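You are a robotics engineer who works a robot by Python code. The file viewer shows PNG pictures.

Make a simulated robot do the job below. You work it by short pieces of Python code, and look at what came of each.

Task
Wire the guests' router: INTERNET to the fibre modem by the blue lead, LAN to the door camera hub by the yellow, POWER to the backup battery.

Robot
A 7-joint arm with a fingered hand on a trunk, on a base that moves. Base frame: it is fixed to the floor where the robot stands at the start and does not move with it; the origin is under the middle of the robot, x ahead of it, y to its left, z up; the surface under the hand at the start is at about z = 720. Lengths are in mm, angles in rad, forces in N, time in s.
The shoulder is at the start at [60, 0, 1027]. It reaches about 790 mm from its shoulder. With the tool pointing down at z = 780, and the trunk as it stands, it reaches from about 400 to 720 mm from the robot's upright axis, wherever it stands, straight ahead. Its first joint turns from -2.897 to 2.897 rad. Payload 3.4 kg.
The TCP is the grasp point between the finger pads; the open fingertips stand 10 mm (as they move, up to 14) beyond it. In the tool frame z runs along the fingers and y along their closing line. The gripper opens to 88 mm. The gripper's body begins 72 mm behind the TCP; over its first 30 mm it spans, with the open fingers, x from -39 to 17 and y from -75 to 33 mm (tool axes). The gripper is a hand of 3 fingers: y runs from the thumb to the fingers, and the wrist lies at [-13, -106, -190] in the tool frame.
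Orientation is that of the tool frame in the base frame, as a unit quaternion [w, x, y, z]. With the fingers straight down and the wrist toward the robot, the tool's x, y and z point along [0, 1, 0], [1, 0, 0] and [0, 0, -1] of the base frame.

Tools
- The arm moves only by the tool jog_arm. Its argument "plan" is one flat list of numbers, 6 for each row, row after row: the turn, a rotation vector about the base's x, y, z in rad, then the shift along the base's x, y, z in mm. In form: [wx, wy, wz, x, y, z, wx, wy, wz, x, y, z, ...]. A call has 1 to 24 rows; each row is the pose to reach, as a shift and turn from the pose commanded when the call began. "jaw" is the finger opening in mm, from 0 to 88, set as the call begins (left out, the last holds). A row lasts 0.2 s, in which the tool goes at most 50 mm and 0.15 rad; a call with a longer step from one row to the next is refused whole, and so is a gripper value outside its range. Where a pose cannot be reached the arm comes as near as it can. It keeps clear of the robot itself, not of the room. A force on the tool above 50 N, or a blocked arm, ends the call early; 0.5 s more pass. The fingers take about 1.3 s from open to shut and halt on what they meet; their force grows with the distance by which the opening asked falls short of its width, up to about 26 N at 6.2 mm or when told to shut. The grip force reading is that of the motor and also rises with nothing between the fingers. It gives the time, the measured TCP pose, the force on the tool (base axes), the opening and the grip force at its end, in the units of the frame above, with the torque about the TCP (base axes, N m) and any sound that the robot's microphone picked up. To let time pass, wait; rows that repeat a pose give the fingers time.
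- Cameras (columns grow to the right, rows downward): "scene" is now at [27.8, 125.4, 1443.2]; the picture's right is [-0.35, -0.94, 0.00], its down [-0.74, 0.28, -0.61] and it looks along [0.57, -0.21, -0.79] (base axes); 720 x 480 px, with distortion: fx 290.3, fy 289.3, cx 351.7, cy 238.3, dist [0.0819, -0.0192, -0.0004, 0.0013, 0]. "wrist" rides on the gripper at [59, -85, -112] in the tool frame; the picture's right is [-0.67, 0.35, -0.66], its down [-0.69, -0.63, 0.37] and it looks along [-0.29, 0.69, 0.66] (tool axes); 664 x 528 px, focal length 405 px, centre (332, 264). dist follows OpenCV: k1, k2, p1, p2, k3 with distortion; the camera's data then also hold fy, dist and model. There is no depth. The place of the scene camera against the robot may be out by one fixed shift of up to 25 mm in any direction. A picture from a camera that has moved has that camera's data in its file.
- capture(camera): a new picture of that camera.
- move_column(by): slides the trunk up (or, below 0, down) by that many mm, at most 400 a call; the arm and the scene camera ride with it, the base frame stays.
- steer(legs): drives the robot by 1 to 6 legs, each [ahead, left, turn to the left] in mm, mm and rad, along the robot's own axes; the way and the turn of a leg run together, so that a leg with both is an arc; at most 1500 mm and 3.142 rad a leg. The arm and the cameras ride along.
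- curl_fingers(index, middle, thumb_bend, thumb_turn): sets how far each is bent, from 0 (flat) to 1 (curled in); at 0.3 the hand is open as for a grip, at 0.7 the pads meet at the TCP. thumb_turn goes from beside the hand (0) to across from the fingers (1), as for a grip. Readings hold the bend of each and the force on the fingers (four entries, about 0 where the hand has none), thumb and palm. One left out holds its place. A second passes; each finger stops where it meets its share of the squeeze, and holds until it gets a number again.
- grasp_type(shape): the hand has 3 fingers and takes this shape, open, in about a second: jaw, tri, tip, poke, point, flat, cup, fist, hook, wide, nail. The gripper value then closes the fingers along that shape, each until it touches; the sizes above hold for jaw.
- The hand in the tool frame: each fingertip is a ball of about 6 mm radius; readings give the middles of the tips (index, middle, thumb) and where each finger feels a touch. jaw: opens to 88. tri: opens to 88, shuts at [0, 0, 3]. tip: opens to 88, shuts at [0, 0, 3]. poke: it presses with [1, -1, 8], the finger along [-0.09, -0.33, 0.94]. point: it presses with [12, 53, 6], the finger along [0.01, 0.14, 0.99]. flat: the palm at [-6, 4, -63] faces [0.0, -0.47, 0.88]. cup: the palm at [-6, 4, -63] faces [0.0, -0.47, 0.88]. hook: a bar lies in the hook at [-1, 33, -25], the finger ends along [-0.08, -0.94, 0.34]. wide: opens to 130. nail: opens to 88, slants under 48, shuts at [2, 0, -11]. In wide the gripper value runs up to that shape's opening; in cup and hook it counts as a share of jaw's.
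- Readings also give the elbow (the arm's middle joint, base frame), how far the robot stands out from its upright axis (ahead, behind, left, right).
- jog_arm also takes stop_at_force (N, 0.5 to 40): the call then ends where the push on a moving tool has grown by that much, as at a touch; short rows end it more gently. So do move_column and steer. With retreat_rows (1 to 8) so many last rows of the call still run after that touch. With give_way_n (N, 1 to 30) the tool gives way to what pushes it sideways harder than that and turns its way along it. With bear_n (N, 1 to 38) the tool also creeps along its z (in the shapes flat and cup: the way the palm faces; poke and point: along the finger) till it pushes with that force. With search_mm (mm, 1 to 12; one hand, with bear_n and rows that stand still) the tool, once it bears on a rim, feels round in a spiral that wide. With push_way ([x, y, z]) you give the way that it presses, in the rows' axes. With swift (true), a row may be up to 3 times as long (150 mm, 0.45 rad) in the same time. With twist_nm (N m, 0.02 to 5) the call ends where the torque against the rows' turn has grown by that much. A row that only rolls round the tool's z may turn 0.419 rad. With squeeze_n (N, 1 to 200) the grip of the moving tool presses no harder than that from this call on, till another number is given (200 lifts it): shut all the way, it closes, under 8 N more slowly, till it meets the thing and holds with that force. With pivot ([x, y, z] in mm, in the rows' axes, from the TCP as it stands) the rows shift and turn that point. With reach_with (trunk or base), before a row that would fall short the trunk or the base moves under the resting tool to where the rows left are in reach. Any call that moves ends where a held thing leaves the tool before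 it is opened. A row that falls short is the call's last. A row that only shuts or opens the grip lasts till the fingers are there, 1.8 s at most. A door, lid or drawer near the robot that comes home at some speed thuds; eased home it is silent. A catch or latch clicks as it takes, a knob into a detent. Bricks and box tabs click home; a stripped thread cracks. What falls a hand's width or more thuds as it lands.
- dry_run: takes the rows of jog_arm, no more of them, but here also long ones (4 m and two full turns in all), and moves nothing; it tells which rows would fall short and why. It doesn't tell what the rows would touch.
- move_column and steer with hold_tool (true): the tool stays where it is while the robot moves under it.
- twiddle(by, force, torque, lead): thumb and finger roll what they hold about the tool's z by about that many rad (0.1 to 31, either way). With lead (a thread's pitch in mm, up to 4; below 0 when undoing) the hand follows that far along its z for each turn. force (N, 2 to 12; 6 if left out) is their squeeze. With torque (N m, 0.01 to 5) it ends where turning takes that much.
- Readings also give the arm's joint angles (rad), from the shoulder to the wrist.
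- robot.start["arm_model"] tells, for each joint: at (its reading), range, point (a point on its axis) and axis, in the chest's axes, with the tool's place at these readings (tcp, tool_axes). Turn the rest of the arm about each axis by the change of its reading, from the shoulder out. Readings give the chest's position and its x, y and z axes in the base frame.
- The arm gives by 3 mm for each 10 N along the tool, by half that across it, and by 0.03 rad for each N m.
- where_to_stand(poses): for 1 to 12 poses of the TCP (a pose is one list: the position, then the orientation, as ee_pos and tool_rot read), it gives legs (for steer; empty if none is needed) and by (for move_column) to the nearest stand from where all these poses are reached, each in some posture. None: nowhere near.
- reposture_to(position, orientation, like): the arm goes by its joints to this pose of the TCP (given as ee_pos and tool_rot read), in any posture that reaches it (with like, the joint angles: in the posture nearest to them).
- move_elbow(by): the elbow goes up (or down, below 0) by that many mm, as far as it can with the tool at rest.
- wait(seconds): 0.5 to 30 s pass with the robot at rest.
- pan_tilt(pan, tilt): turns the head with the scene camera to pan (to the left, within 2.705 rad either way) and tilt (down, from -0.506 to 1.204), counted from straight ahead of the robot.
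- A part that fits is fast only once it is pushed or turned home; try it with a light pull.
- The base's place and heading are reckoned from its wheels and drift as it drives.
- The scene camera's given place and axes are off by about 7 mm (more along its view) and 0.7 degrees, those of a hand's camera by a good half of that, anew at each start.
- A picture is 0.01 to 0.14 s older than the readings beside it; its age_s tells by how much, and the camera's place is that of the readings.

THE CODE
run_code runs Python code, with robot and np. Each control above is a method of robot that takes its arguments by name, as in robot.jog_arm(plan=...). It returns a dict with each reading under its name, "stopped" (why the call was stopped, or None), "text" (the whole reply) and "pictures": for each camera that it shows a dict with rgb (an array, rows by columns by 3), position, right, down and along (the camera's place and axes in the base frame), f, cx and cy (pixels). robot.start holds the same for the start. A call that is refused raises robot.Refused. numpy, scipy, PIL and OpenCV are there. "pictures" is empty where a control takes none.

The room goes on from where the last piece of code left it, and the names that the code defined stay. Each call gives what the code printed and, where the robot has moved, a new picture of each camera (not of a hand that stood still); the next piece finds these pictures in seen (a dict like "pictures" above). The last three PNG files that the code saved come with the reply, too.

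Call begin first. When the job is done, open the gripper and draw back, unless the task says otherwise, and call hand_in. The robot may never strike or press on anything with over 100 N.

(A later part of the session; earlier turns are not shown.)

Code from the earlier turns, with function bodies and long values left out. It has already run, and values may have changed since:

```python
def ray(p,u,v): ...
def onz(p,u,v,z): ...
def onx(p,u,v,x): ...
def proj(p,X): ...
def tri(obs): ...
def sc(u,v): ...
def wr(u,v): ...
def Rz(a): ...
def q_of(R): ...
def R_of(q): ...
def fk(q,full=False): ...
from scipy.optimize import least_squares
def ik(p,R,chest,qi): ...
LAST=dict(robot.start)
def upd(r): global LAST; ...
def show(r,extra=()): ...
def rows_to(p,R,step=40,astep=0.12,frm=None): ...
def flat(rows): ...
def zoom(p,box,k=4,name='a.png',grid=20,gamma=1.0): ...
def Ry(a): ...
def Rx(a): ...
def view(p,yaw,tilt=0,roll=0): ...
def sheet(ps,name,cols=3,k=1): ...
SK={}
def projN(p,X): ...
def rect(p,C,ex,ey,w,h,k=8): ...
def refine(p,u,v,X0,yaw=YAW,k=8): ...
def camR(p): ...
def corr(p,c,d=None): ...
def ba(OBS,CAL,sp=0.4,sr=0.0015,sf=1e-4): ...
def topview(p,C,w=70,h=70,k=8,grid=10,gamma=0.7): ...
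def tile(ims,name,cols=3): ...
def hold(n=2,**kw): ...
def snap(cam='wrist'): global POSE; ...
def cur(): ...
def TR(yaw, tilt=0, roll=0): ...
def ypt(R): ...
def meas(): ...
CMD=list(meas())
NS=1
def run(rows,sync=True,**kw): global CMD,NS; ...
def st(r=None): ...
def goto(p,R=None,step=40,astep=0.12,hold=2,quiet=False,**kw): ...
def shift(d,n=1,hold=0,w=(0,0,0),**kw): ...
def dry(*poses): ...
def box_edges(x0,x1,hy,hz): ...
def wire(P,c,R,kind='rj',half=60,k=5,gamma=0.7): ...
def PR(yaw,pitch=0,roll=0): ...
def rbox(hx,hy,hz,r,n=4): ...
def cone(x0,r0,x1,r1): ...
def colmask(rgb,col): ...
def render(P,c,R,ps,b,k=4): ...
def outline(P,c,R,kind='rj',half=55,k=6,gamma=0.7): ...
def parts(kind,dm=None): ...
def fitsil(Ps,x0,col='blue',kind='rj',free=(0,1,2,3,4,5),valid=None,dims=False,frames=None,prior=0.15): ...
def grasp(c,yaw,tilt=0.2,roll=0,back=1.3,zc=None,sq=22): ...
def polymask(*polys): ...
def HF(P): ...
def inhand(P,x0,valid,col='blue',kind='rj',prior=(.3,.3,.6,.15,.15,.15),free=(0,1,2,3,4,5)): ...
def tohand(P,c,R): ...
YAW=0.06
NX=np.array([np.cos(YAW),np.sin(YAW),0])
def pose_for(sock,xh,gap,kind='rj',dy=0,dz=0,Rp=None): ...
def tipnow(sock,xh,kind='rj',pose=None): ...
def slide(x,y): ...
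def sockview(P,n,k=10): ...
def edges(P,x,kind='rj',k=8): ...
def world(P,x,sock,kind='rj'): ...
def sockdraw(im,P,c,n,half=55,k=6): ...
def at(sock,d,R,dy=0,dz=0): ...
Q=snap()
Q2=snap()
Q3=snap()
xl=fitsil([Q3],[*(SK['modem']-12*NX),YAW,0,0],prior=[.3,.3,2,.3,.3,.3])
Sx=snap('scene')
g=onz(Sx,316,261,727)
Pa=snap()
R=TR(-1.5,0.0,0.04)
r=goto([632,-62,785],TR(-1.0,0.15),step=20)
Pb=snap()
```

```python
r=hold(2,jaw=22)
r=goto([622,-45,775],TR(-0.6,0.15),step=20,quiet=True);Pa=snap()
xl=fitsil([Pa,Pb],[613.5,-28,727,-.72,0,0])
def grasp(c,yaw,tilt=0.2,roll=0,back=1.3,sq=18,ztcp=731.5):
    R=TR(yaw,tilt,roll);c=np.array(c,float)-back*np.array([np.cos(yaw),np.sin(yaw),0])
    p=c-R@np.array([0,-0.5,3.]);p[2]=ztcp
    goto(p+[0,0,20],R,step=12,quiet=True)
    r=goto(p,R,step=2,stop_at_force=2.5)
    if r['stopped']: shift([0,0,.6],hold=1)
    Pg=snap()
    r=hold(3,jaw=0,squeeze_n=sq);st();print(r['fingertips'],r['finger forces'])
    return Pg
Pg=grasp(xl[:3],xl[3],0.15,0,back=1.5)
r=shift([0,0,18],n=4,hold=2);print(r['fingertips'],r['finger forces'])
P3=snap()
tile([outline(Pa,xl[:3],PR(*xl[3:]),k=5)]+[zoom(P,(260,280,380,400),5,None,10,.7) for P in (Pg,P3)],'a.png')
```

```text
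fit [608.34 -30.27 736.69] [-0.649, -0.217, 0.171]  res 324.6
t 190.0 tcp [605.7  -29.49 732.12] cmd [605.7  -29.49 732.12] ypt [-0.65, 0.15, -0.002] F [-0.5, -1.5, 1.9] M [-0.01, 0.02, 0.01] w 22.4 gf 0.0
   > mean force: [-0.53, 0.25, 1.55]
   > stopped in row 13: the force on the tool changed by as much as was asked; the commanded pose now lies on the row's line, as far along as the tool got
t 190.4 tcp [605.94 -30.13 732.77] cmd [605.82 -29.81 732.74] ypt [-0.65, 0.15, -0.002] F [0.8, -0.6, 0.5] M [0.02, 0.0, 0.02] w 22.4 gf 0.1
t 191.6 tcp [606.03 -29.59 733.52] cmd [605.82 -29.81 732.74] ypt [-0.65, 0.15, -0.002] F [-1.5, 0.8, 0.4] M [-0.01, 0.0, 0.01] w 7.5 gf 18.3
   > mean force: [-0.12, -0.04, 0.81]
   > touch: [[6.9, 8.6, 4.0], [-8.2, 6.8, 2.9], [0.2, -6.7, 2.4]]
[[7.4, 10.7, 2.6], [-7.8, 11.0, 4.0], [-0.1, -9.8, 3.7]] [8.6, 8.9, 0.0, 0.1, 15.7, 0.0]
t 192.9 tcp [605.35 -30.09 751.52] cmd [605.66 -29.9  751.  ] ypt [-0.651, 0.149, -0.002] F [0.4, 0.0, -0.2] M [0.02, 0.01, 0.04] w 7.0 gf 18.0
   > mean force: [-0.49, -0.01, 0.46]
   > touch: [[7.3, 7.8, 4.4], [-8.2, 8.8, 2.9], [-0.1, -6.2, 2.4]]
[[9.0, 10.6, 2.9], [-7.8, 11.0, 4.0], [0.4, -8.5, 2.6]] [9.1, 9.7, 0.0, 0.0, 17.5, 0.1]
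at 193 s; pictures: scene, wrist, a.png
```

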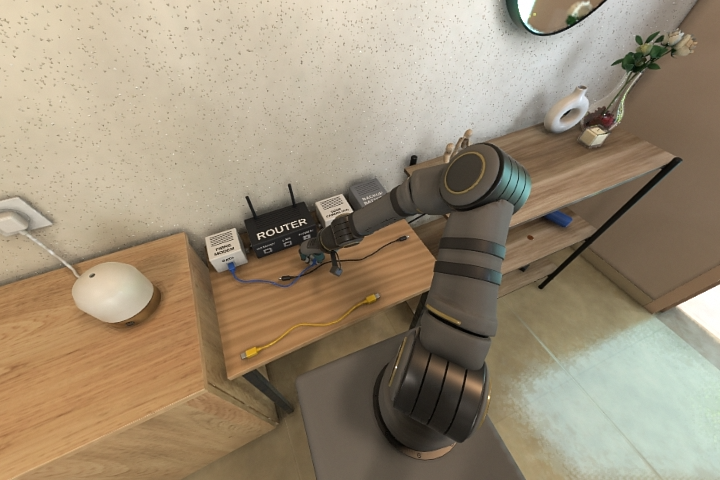

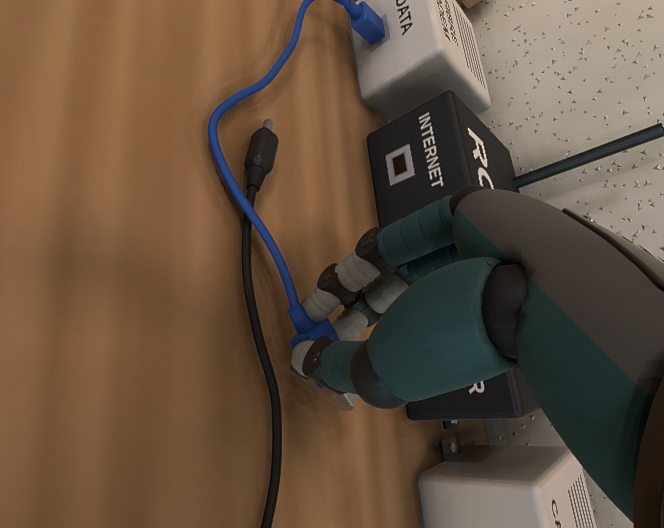

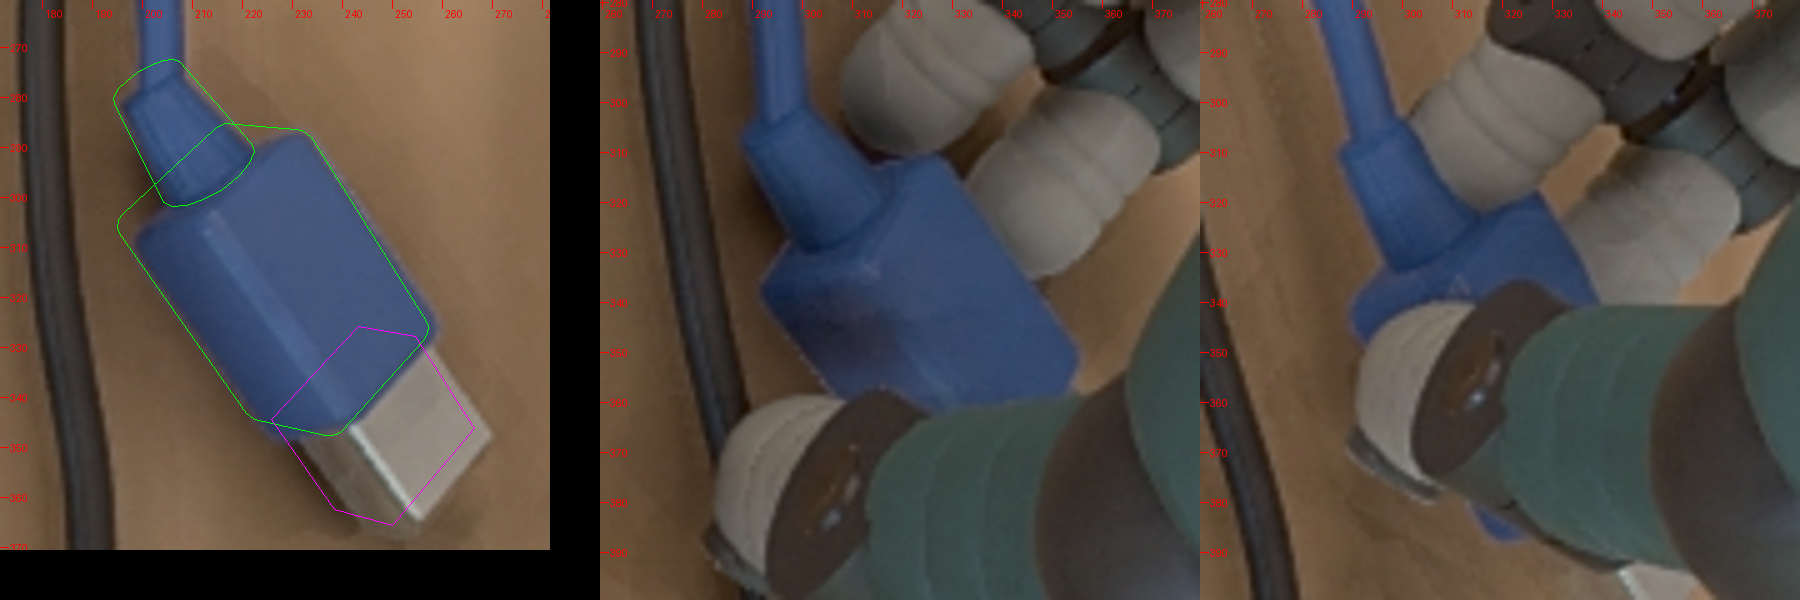

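```python
XH=np.array([6,0,-6,0,-.2,0])
p,R=pose_for('inet',XH,30)
r=goto([612,30,755],TR(-0.3,0.18),step=8,astep=.06)
r=goto(p,R,step=8,astep=.06);r=upd(robot.wait(seconds=1));print(r['fingertips'],r['finger forces'])
Q=snap();zoom(Q,(270,290,390,430),8,'a.png',10,.6)
```

```text
t 195.0 tcp [613.03  29.22 754.76] cmd [612.26  29.8  754.94] ypt [-0.302, 0.179, 0.001] F [-0.5, 0.0, -0.6] M [0.01, -0.03, -0.03] w 7.0 gf 17.8
   > mean force: [0.1, 0.03, -0.02]
   > touch: [[7.1, 7.3, 3.8], [-8.1, 8.1, 3.1], [0.4, -6.1, 3.0]]
t 197.1 tcp [635.08  86.04 747.91] cmd [635.45  84.88 748.66] ypt [0.059, 0.196, -0.001] F [-0.8, 0.3, 0.0] M [-0.01, 0.01, -0.02] w 7.0 gf 17.7
   > mean force: [0.46, -0.18, -0.43]
   > touch: [[6.8, 8.3, 4.3], [-8.7, 8.1, 3.2], [0.3, -6.3, 3.1]]
[[9.0, 10.6, 2.9], [-7.8, 11.0, 4.0], [0.3, -9.7, 3.5]] [9.4, 9.8, 0.0, 0.1, 17.3, 0.1]
at 198 s; pictures: scene, wrist, a.png
```

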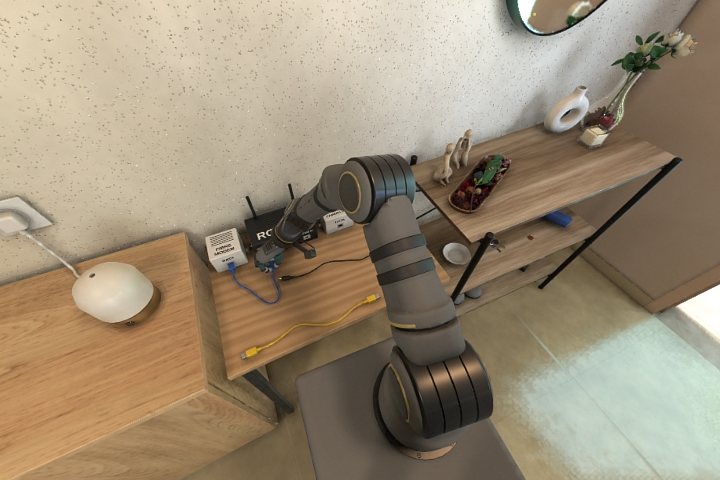

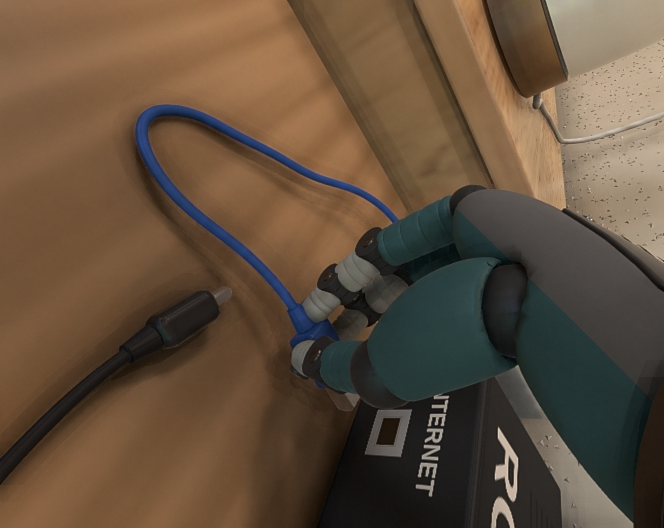

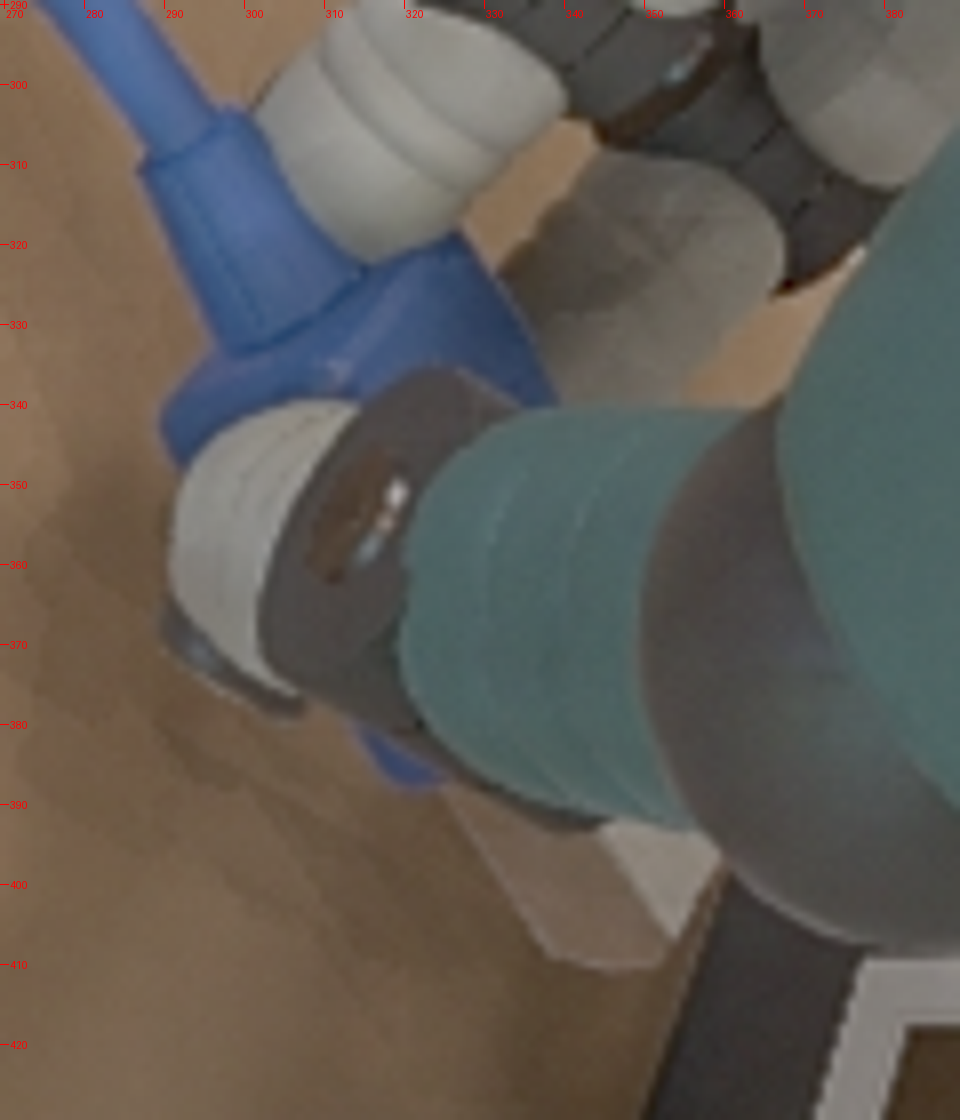

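```python
def pnp(P,x0,pts,lines=(),y0=0,sy=0.7,srot=0.3):
    t,R=HF(P);x0=np.array(x0,float)
    def f(x):
        W=lambda a: proj(P,t+R@(x[:3]+PR(*x[3:])@np.array(a,float)))
        r=[(W(a)-uv)/.7 for a,uv in pts]
        for a,b,uv in lines:
            A,B=W(a),W(b);d=(B-A)/np.linalg.norm(B-A);e=np.array(uv)-A;r.append([(d[0]*e[1]-d[1]*e[0])/.5])
        return np.r_[np.concatenate(r),(x[1]-y0)/sy,(x[3:]-x0[3:])/srot]
    s=least_squares(f,x0);print('pnp',s.x[:3],np.round(s.x[3:],3).tolist(),'res',s.fun.round(1));return s.x
pts=[((23.3,-5.85,4),(353.5,407)),((23.3,-5.85,-4),(338,409)),((-11.3,-6.4,-5.7),(289.5,343)),((-11.3,-6.4,5.7),(312,335.5)),((11.3,-6.4,-5.7),(319.5,388)),((-21.3,0,0),(293.5,306.5))]
lines=[((0,-5.85,4),(23,-5.85,4),(344.5,393)),((0,-5.85,-4),(23,-5.85,-4),(325.5,389)),((23.3,-5,4),(23.3,5,4),(359.5,398)),((0,6.5,5.9),(11,6.5,5.9),(339,340)),((0,6.5,5.9),(11,6.5,5.9),(329,321.5))]
XH=pnp(Q,XH,pts,lines,y0=0.6)
t,R=HF(Q);tile([outline(Q,t+R@XH[:3],R@PR(*XH[3:]),half=70),sockview(Q,'inet')],'a.png')
print(pose_for('inet',XH,5)[0],ypt(pose_for('inet',XH,5)[1]))
```

```text
pnp [ 6.19  0.41 -7.  ] [-0.224, -0.103, -0.121] res [ 0.9  0.1  0.3  1.1 -0.4 -1.1 -1.3 -0.3 -0.5  0.   0.9  2.6  1.1 -1.4  1.7  2.4 -0.2 -0.3 -0.7  0.3 -0.4]
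[661.08  83.59 750.25] [0.272, 0.127, 0.096]
at 198 s; pictures: a.png
```

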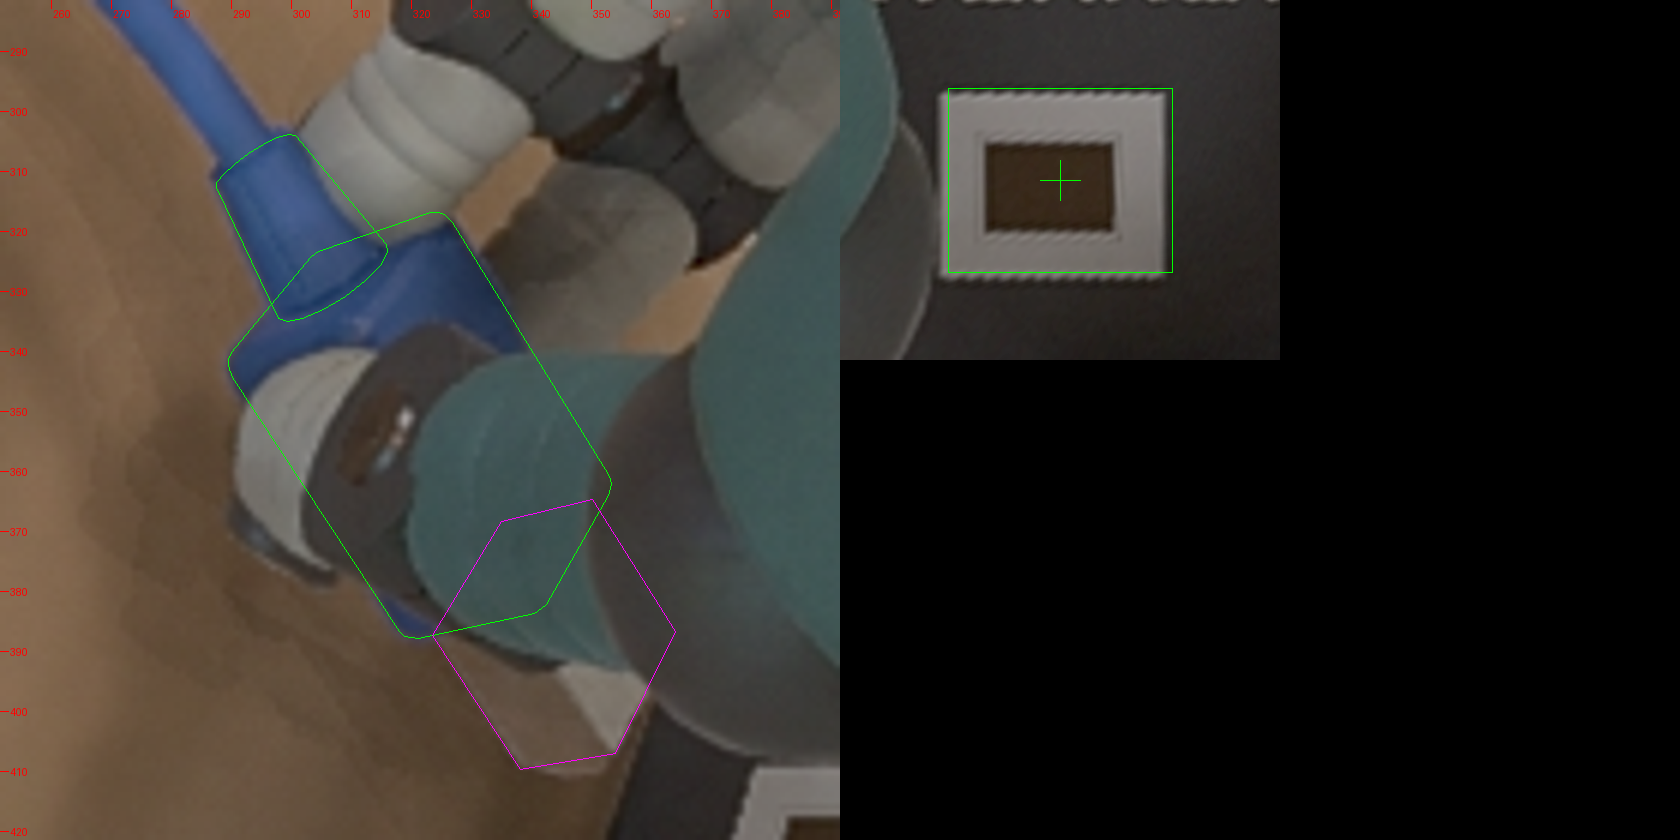

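```python
xa=fitsil([Pa],[613.5,-28,727,-.72,0,0],prior=[.3,.3,1,.15,.15,.15]);xb_=fitsil([Pb],[613.5,-28,727,-.72,0,0],prior=[.3,.3,1,.15,.15,.15])
xg,i1=inhand(Pg,tohand(Pg,xa[:3],PR(*xa[3:])),polymask([(280,375),(292,357),(312,357),(322,355),(330,359),(370,356),(370,420),(270,420)]))
p,R=pose_for('inet',XH,6,dy=0.4,dz=-0.3)
r=goto(p,R,step=6,astep=.05);print(r['fingertips'],tipnow('inet',XH))
Q=snap();t,R=HF(Q);Sx=snap('scene')
tile([outline(Q,t+R@XH[:3],R@PR(*XH[3:]),half=70,k=5),zoom(Sx,(240,235,300,295),11,None,10),i1],'a.png')
```

```text
fit [614.82 -28.55 728.95] [-0.77, 0.008, -0.051]  res 19.8
fit [612.81 -28.56 727.22] [-0.773, 0.011, -0.065]  res 9.1
fit [ 4.68  2.9  -5.34] [-0.054, -0.177, -0.083]  res 7.7
t 199.8 tcp [661.29  84.28 749.47] cmd [660.27  83.99 749.87] ypt [0.267, 0.127, 0.094] F [-1.1, -0.8, 0.4] M [-0.02, -0.01, 0.02] w 6.8 gf 18.5
   > mean force: [-0.02, -0.01, 0.28]
   > touch: [[7.2, 8.1, 4.1], [-7.6, 8.1, 2.9], [-0.5, -6.8, 3.3]]
[[9.0, 10.6, 2.9], [-7.8, 11.0, 4.0], [0.3, -9.7, 3.5]] [-4.74  0.53 -0.78]
at 200 s; pictures: scene, wrist
```

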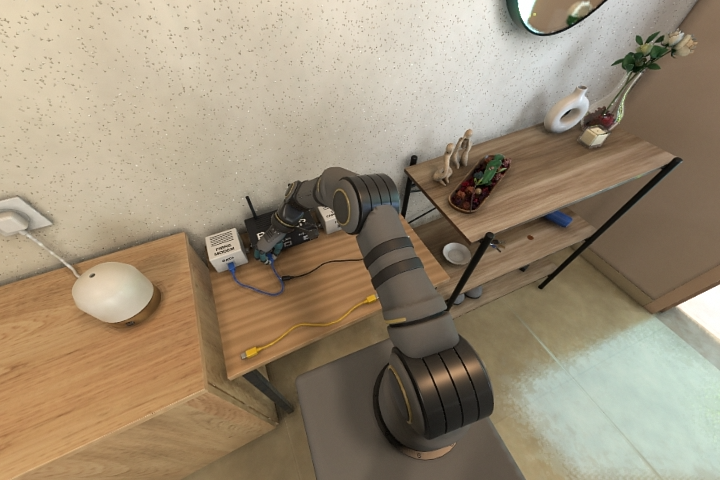

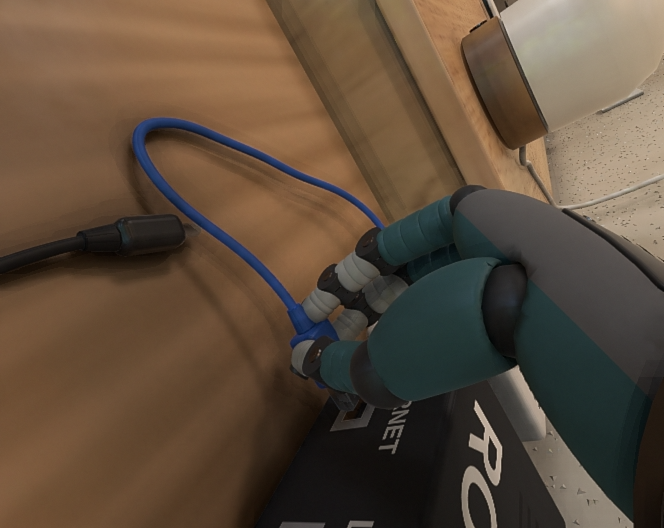

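```python
r=shift(NX*14,n=16,stop_at_force=4)
r=upd(robot.wait(seconds=0.5));st();print(r['fingertips'],tipnow('inet',XH))
Q2=snap();tile([zoom(q,(270,290,400,440),6,None,10,.6) for q in (Q,Q2)],'a.png')
```

```text
t 202.9 tcp [669.18  84.3  749.63] cmd [669.18  84.3  749.63] ypt [0.268, 0.129, 0.094] F [-2.4, 0.7, 0.2] M [0.0, 0.0, 0.03] w 6.8 gf 18.4
   > touch: [[7.4, 7.8, 3.8], [-7.9, 7.5, 3.3], [0.1, -6.0, 2.5]]
   > stopped in row 13: the force on the tool changed by as much as was asked; the commanded pose now lies on the row's line, as far along as the tool got
t 203.4 tcp [669.12  84.24 749.62] cmd [669.18  84.3  749.63] ypt [0.267, 0.129, 0.094] F [-1.5, 0.1, 1.0] M [0.02, 0.02, 0.02] w 6.8 gf 17.9
   > mean force: [-1.17, 0.36, 0.42]
   > touch: [[6.3, 8.1, 4.0], [-8.1, 7.9, 2.5], [0.1, -6.0, 3.4]]
[[9.0, 10.6, 2.9], [-7.8, 11.0, 4.0], [0.9, -8.6, 1.7]] [ 3.09  0.03 -0.57]
at 203 s; pictures: scene, wrist, a.png
```

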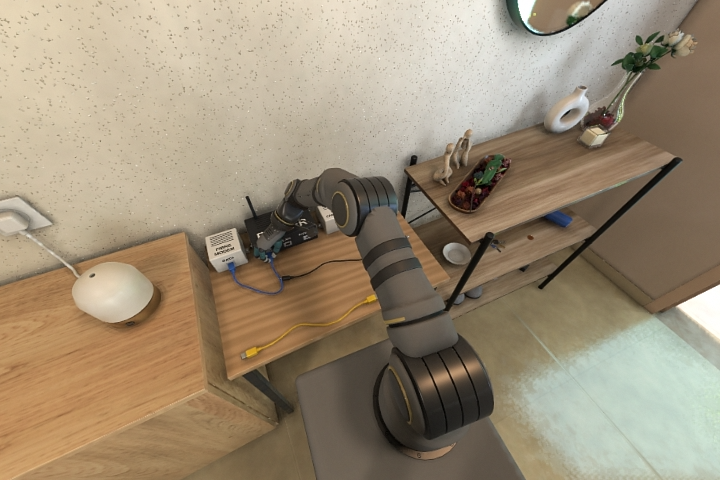

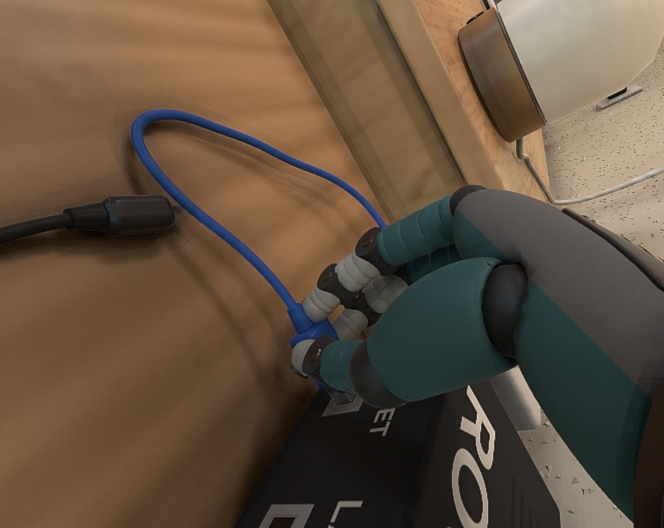

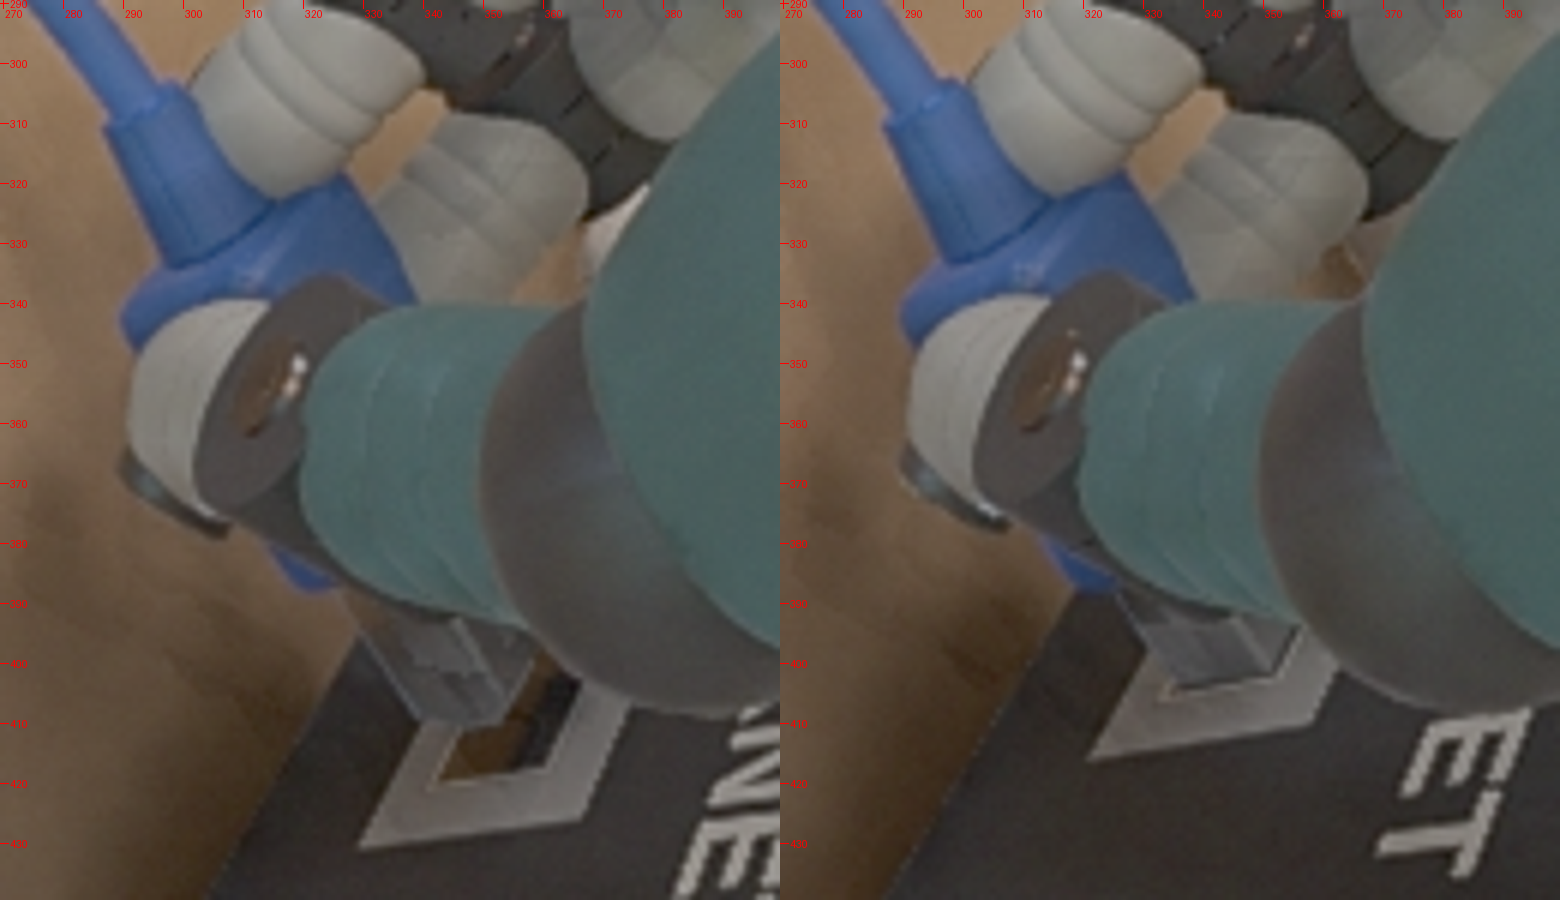

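```python
PW=[float(v) for v in NX]
r=run([np.zeros(6)]*12,bear_n=17,push_way=PW);st();print(r['fingertips'],r['finger forces'],tipnow('inet',XH))
Q2=snap();tile([zoom(q,(270,290,400,440),6,None,10,.6) for q in (Q2,)],'a.png')
```

```text
t 206.0 tcp [675.2   85.99 749.07] cmd [675.2   85.99 749.07] ypt [0.279, 0.12, 0.097] F [-15.0, -1.2, 1.4] M [-0.02, 0.05, 0.04] w 6.3 gf 18.6
   > mean force: [-10.75, 0.07, 1.48]
   > touch: [[6.4, 9.0, 3.9], [-6.9, 7.8, 2.9], [1.0, -5.4, 3.2]]
[[8.9, 10.9, 4.2], [-7.8, 11.0, 4.0], [2.2, -7.9, 1.7]] [14.2, 10.6, 0.0, 0.0, 18.5, 0.0] [ 9.17  1.76 -1.38]
at 206 s; pictures: scene, wrist, a.png
```

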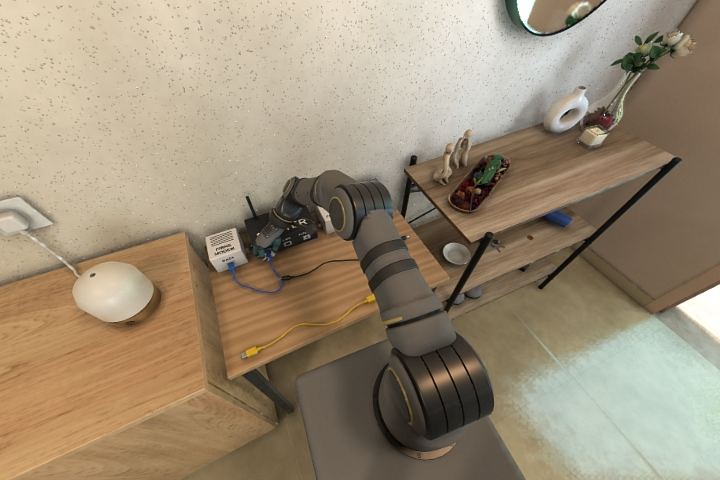

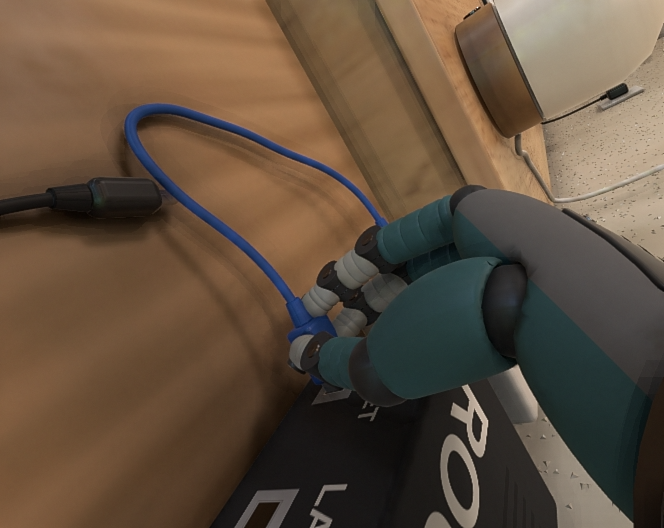

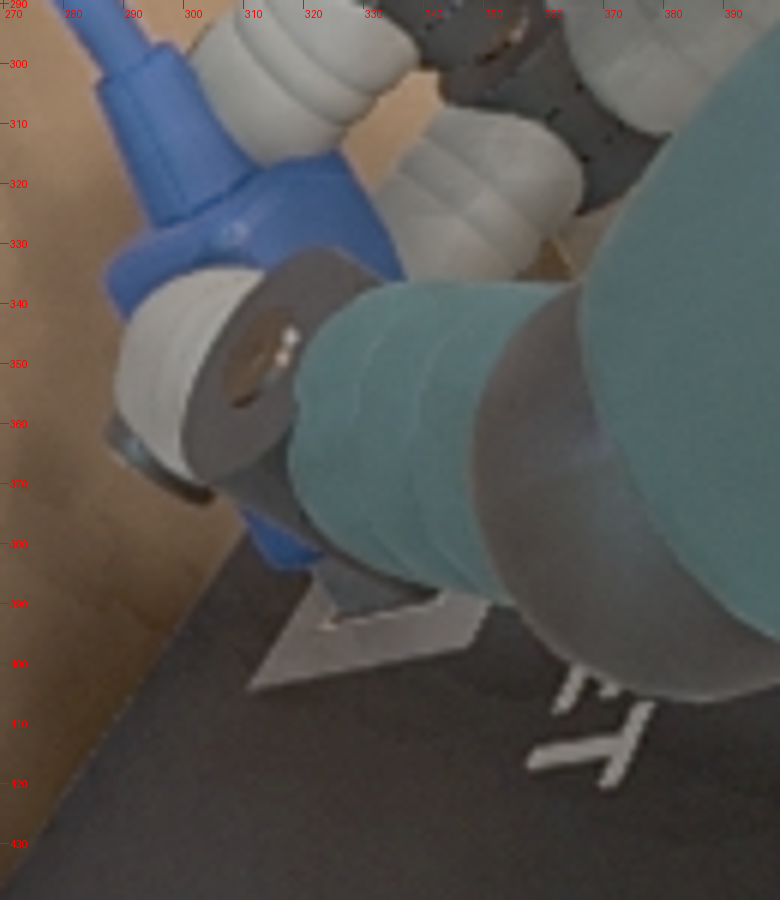

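```python
r=run([np.zeros(6)]*12,bear_n=21,push_way=PW);st();print(r['fingertips'],r['finger forces'],tipnow('inet',XH))
Q2=snap();tile([zoom(q,(270,290,400,440),6,None,10,.6) for q in (Q2,)],'a.png')
```

```text
t 208.7 tcp [680.87  86.58 751.01] cmd [680.87  86.58 751.01] ypt [0.283, 0.118, 0.097] F [-20.1, -3.6, 3.1] M [0.01, 0.11, 0.18] w 7.0 gf 18.2
   > mean force: [-17.05, -2.06, 2.26]
   > touch: [[6.5, 11.4, 4.6], [-5.3, 9.3, 3.9], [3.7, -3.5, 1.7]]
   > heard: snap
[[8.8, 12.1, 3.7], [-6.9, 12.3, 3.9], [4.5, -7.2, 2.1]] [21.0, 10.9, 0.0, 0.1, 16.9, 0.1] [14.84  2.15  0.49]
at 209 s; pictures: scene, wrist, a.png
```

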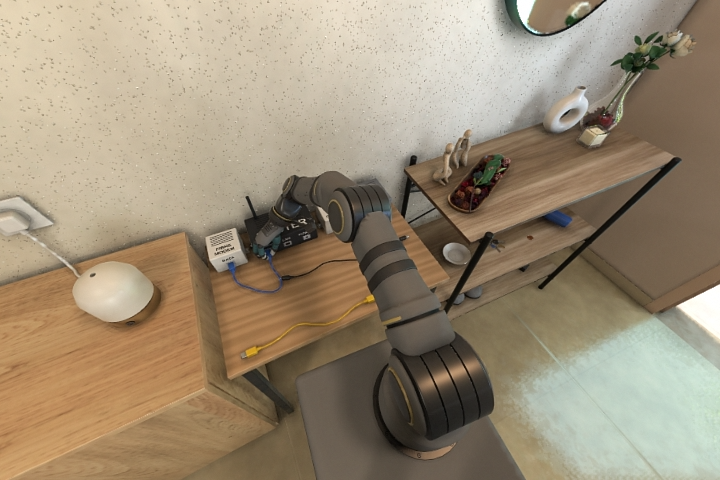

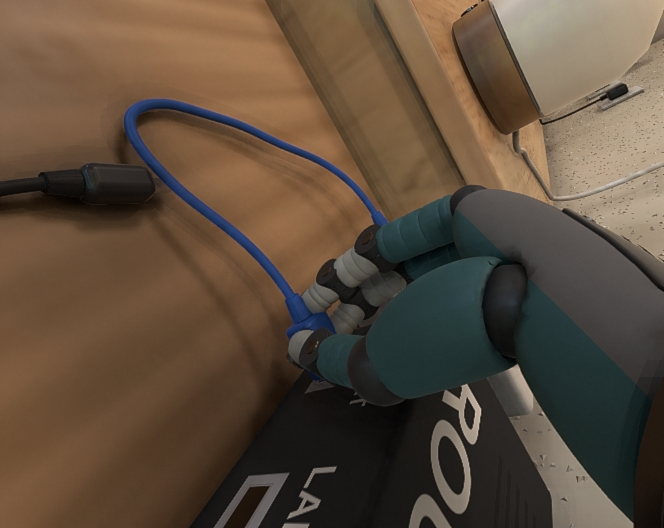

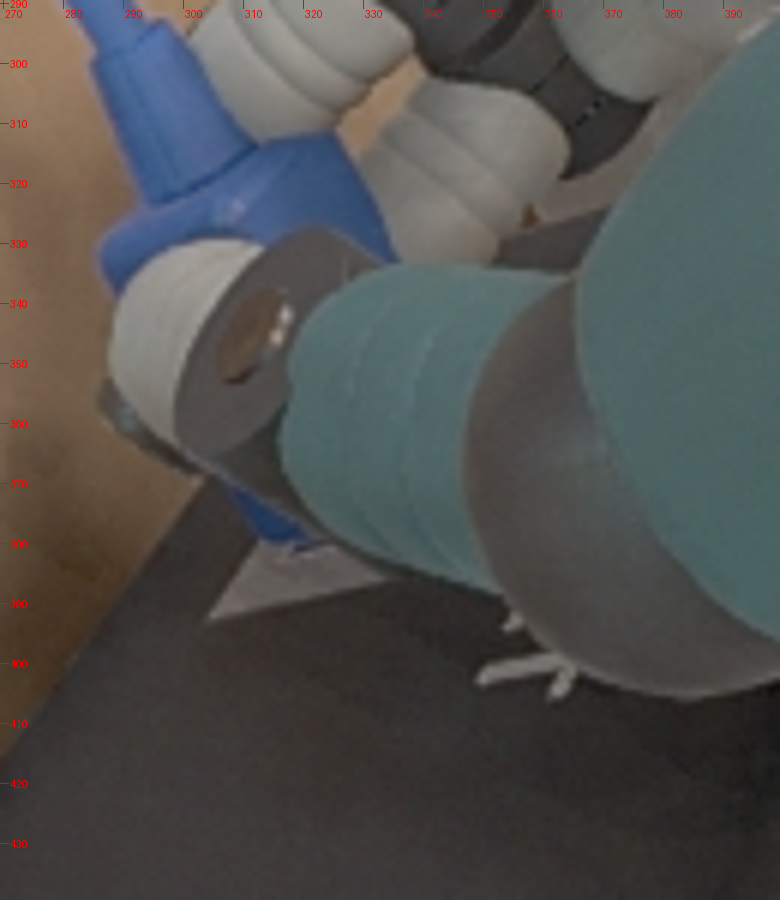

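```python
def fx():
    r=upd(robot.wait(seconds=0.5));return np.array(r['mean force'] if 'mean force' in r else r['wrist_force'])
def unload(target=0.,maxn=8):
    global CMD,NS
    for i in range(maxn):
        F=fx();f=F@NX;print('   F',F,'tcp',meas()[0], LAST.get('heard',''))
        if f>target-0.8: break
        run([np.r_[0,0,0,-NX*min(4,max(0.8,0.45*(target-f)))]]*2,sync=False)
    CMD=list(meas());CMD[0]=CMD[0]-0.5*F;NS=1
unload(3.0)
Q=snap()
unload(0)
r=shift(NX*1.2,hold=1)
r=hold(3,jaw=24);st()
r=shift(-NX*14+[0,0,40],n=5,hold=2)
r=goto(SK['inet']+[-25,-8,52],TR(-0.15,0.1),step=10);Q3=snap()
tile([zoom(Q,(270,290,400,440),5,None,10,.6),zoom(Q3,(190,260,340,410),5,None,10,.6)],'a.png')
```

```text
F [-19.93  -2.24   2.77] tcp [680.83  86.58 751.02] 
   F [-12.74  -1.83   3.43] tcp [679.75  85.63 749.87] 
   F [-5.27  0.36  2.53] tcp [678.99  84.97 749.29] 
   F [1.78 0.51 1.67] tcp [676.77  85.03 749.24] 
   F [ 2.3  -0.81  2.18] tcp [676.32  85.09 749.46] 
   F [ 2.73 -1.17  2.22] tcp [676.32  85.08 749.51] 
t 214.6 tcp [676.43  85.11 749.5 ] cmd [676.15  85.74 748.4 ] ypt [0.273, 0.128, 0.094] F [-0.1, -1.1, 3.1] M [-0.03, 0.0, 0.0] w 6.1 gf 18.0
   > touch: [[6.8, 9.0, 4.0], [-8.0, 6.7, 3.6], [-0.1, -5.1, 2.9]]
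t 216.0 tcp [675.96  85.97 748.4 ] cmd [676.15  85.74 748.4 ] ypt [0.274, 0.128, 0.094] F [-0.2, 0.3, -0.4] M [-0.04, 0.01, -0.02] w 25.1 gf 0.0
   > mean force: [0.16, -0.44, 0.63]
t 217.6 tcp [663.61  84.18 789.56] cmd [662.9   84.54 788.98] ypt [0.273, 0.128, 0.092] F [0.8, 0.3, -0.3] M [0.0, 0.05, -0.01] w 25.0 gf 0.0
   > mean force: [-0.08, -0.22, 0.2]
t 218.9 tcp [670.89  80.22 796.19] cmd [670.83  80.21 796.17] ypt [-0.155, 0.096, 0.008] F [0.0, -1.2, 0.3] M [-0.02, -0.03, -0.01] w 25.0 gf 0.1
   > mean force: [0.16, -0.38, -0.44]
at 219 s; pictures: scene, wrist, a.png
```

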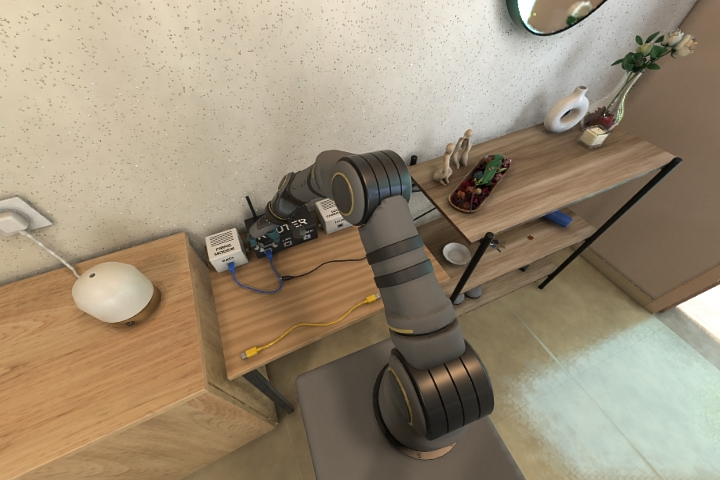

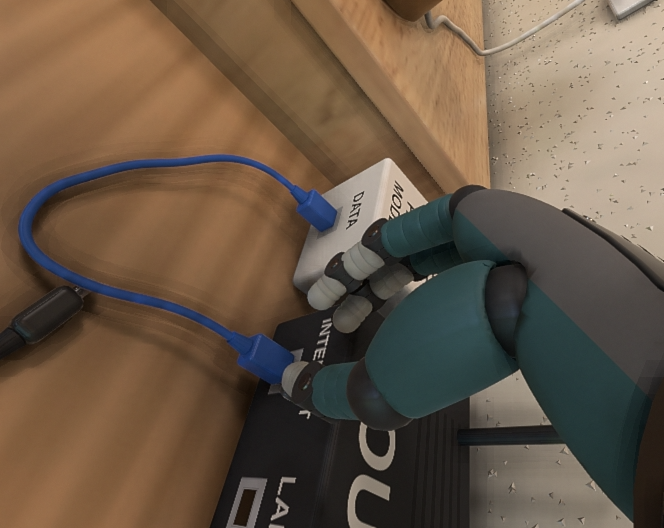

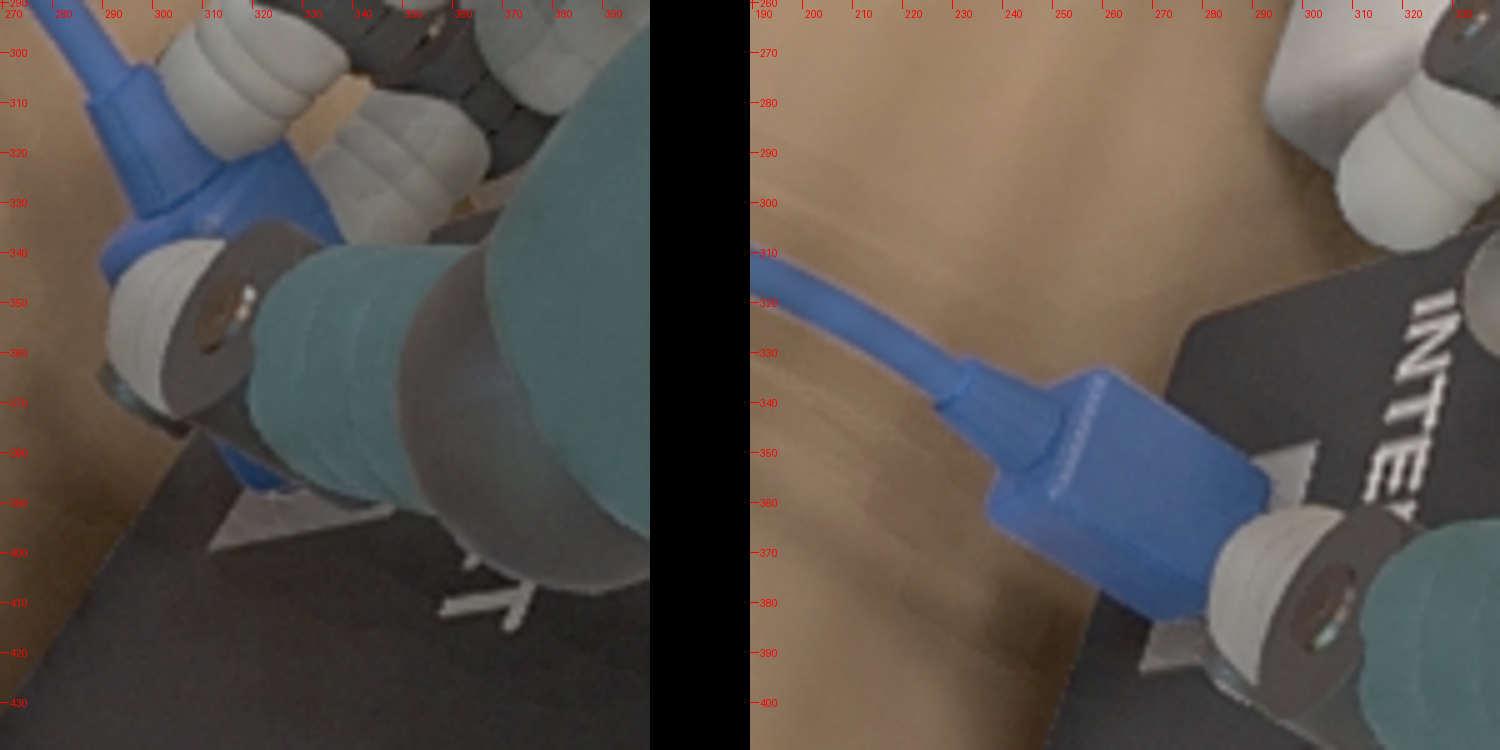

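```python
r=goto([625,60,790],TR(-0.8,0.0),step=15,quiet=True);Pa=snap()
r=hold(2,jaw=21)
r=goto([615,50,780],TR(-1.5,-0.15),step=15);Pb=snap();print(r['joint angles'])
tile([topview(P,[600,55,725.5],90,90,8) for P in (Pa,Pb)],'a.png')
print(dry(([600,55,731],TR(-1.7,-.15)),([620,0,750],TR(-2.4,-.15)),([650,-33,748],TR(YAW-np.pi,-.15)),([688,-33,748],TR(YAW-np.pi,-.15))))
print(ik(np.array([688,-33,748]),TR(YAW-np.pi,-.15),np.array(r['chest position']),np.array(r['joint angles'])))
```

```text
t 223.3 tcp [614.52  49.22 780.84] cmd [614.9   49.84 780.17] ypt [-1.499, -0.15, 0.006] F [-0.5, 0.4, 0.1] M [0.05, 0.0, -0.02] w 19.9 gf 0.1
   > mean force: [0.31, -0.21, 0.08]
[0.618, 0.941, 1.009, 2.114, 0.983, -0.618, -1.239]
every row is in reach
fingertips at the last pose, as now bent (base frame): [[696.0, -49.0, 745.0], [683.0, -51.0, 743.0], [687.0, -16.0, 746.0]]
(array([ 0.21,  1.31,  0.93,  1.34,  1.52, -1.5 , -0.52]), np.float64(0.0012133529012976119))
at 223 s; pictures: scene, wrist, a.png
```

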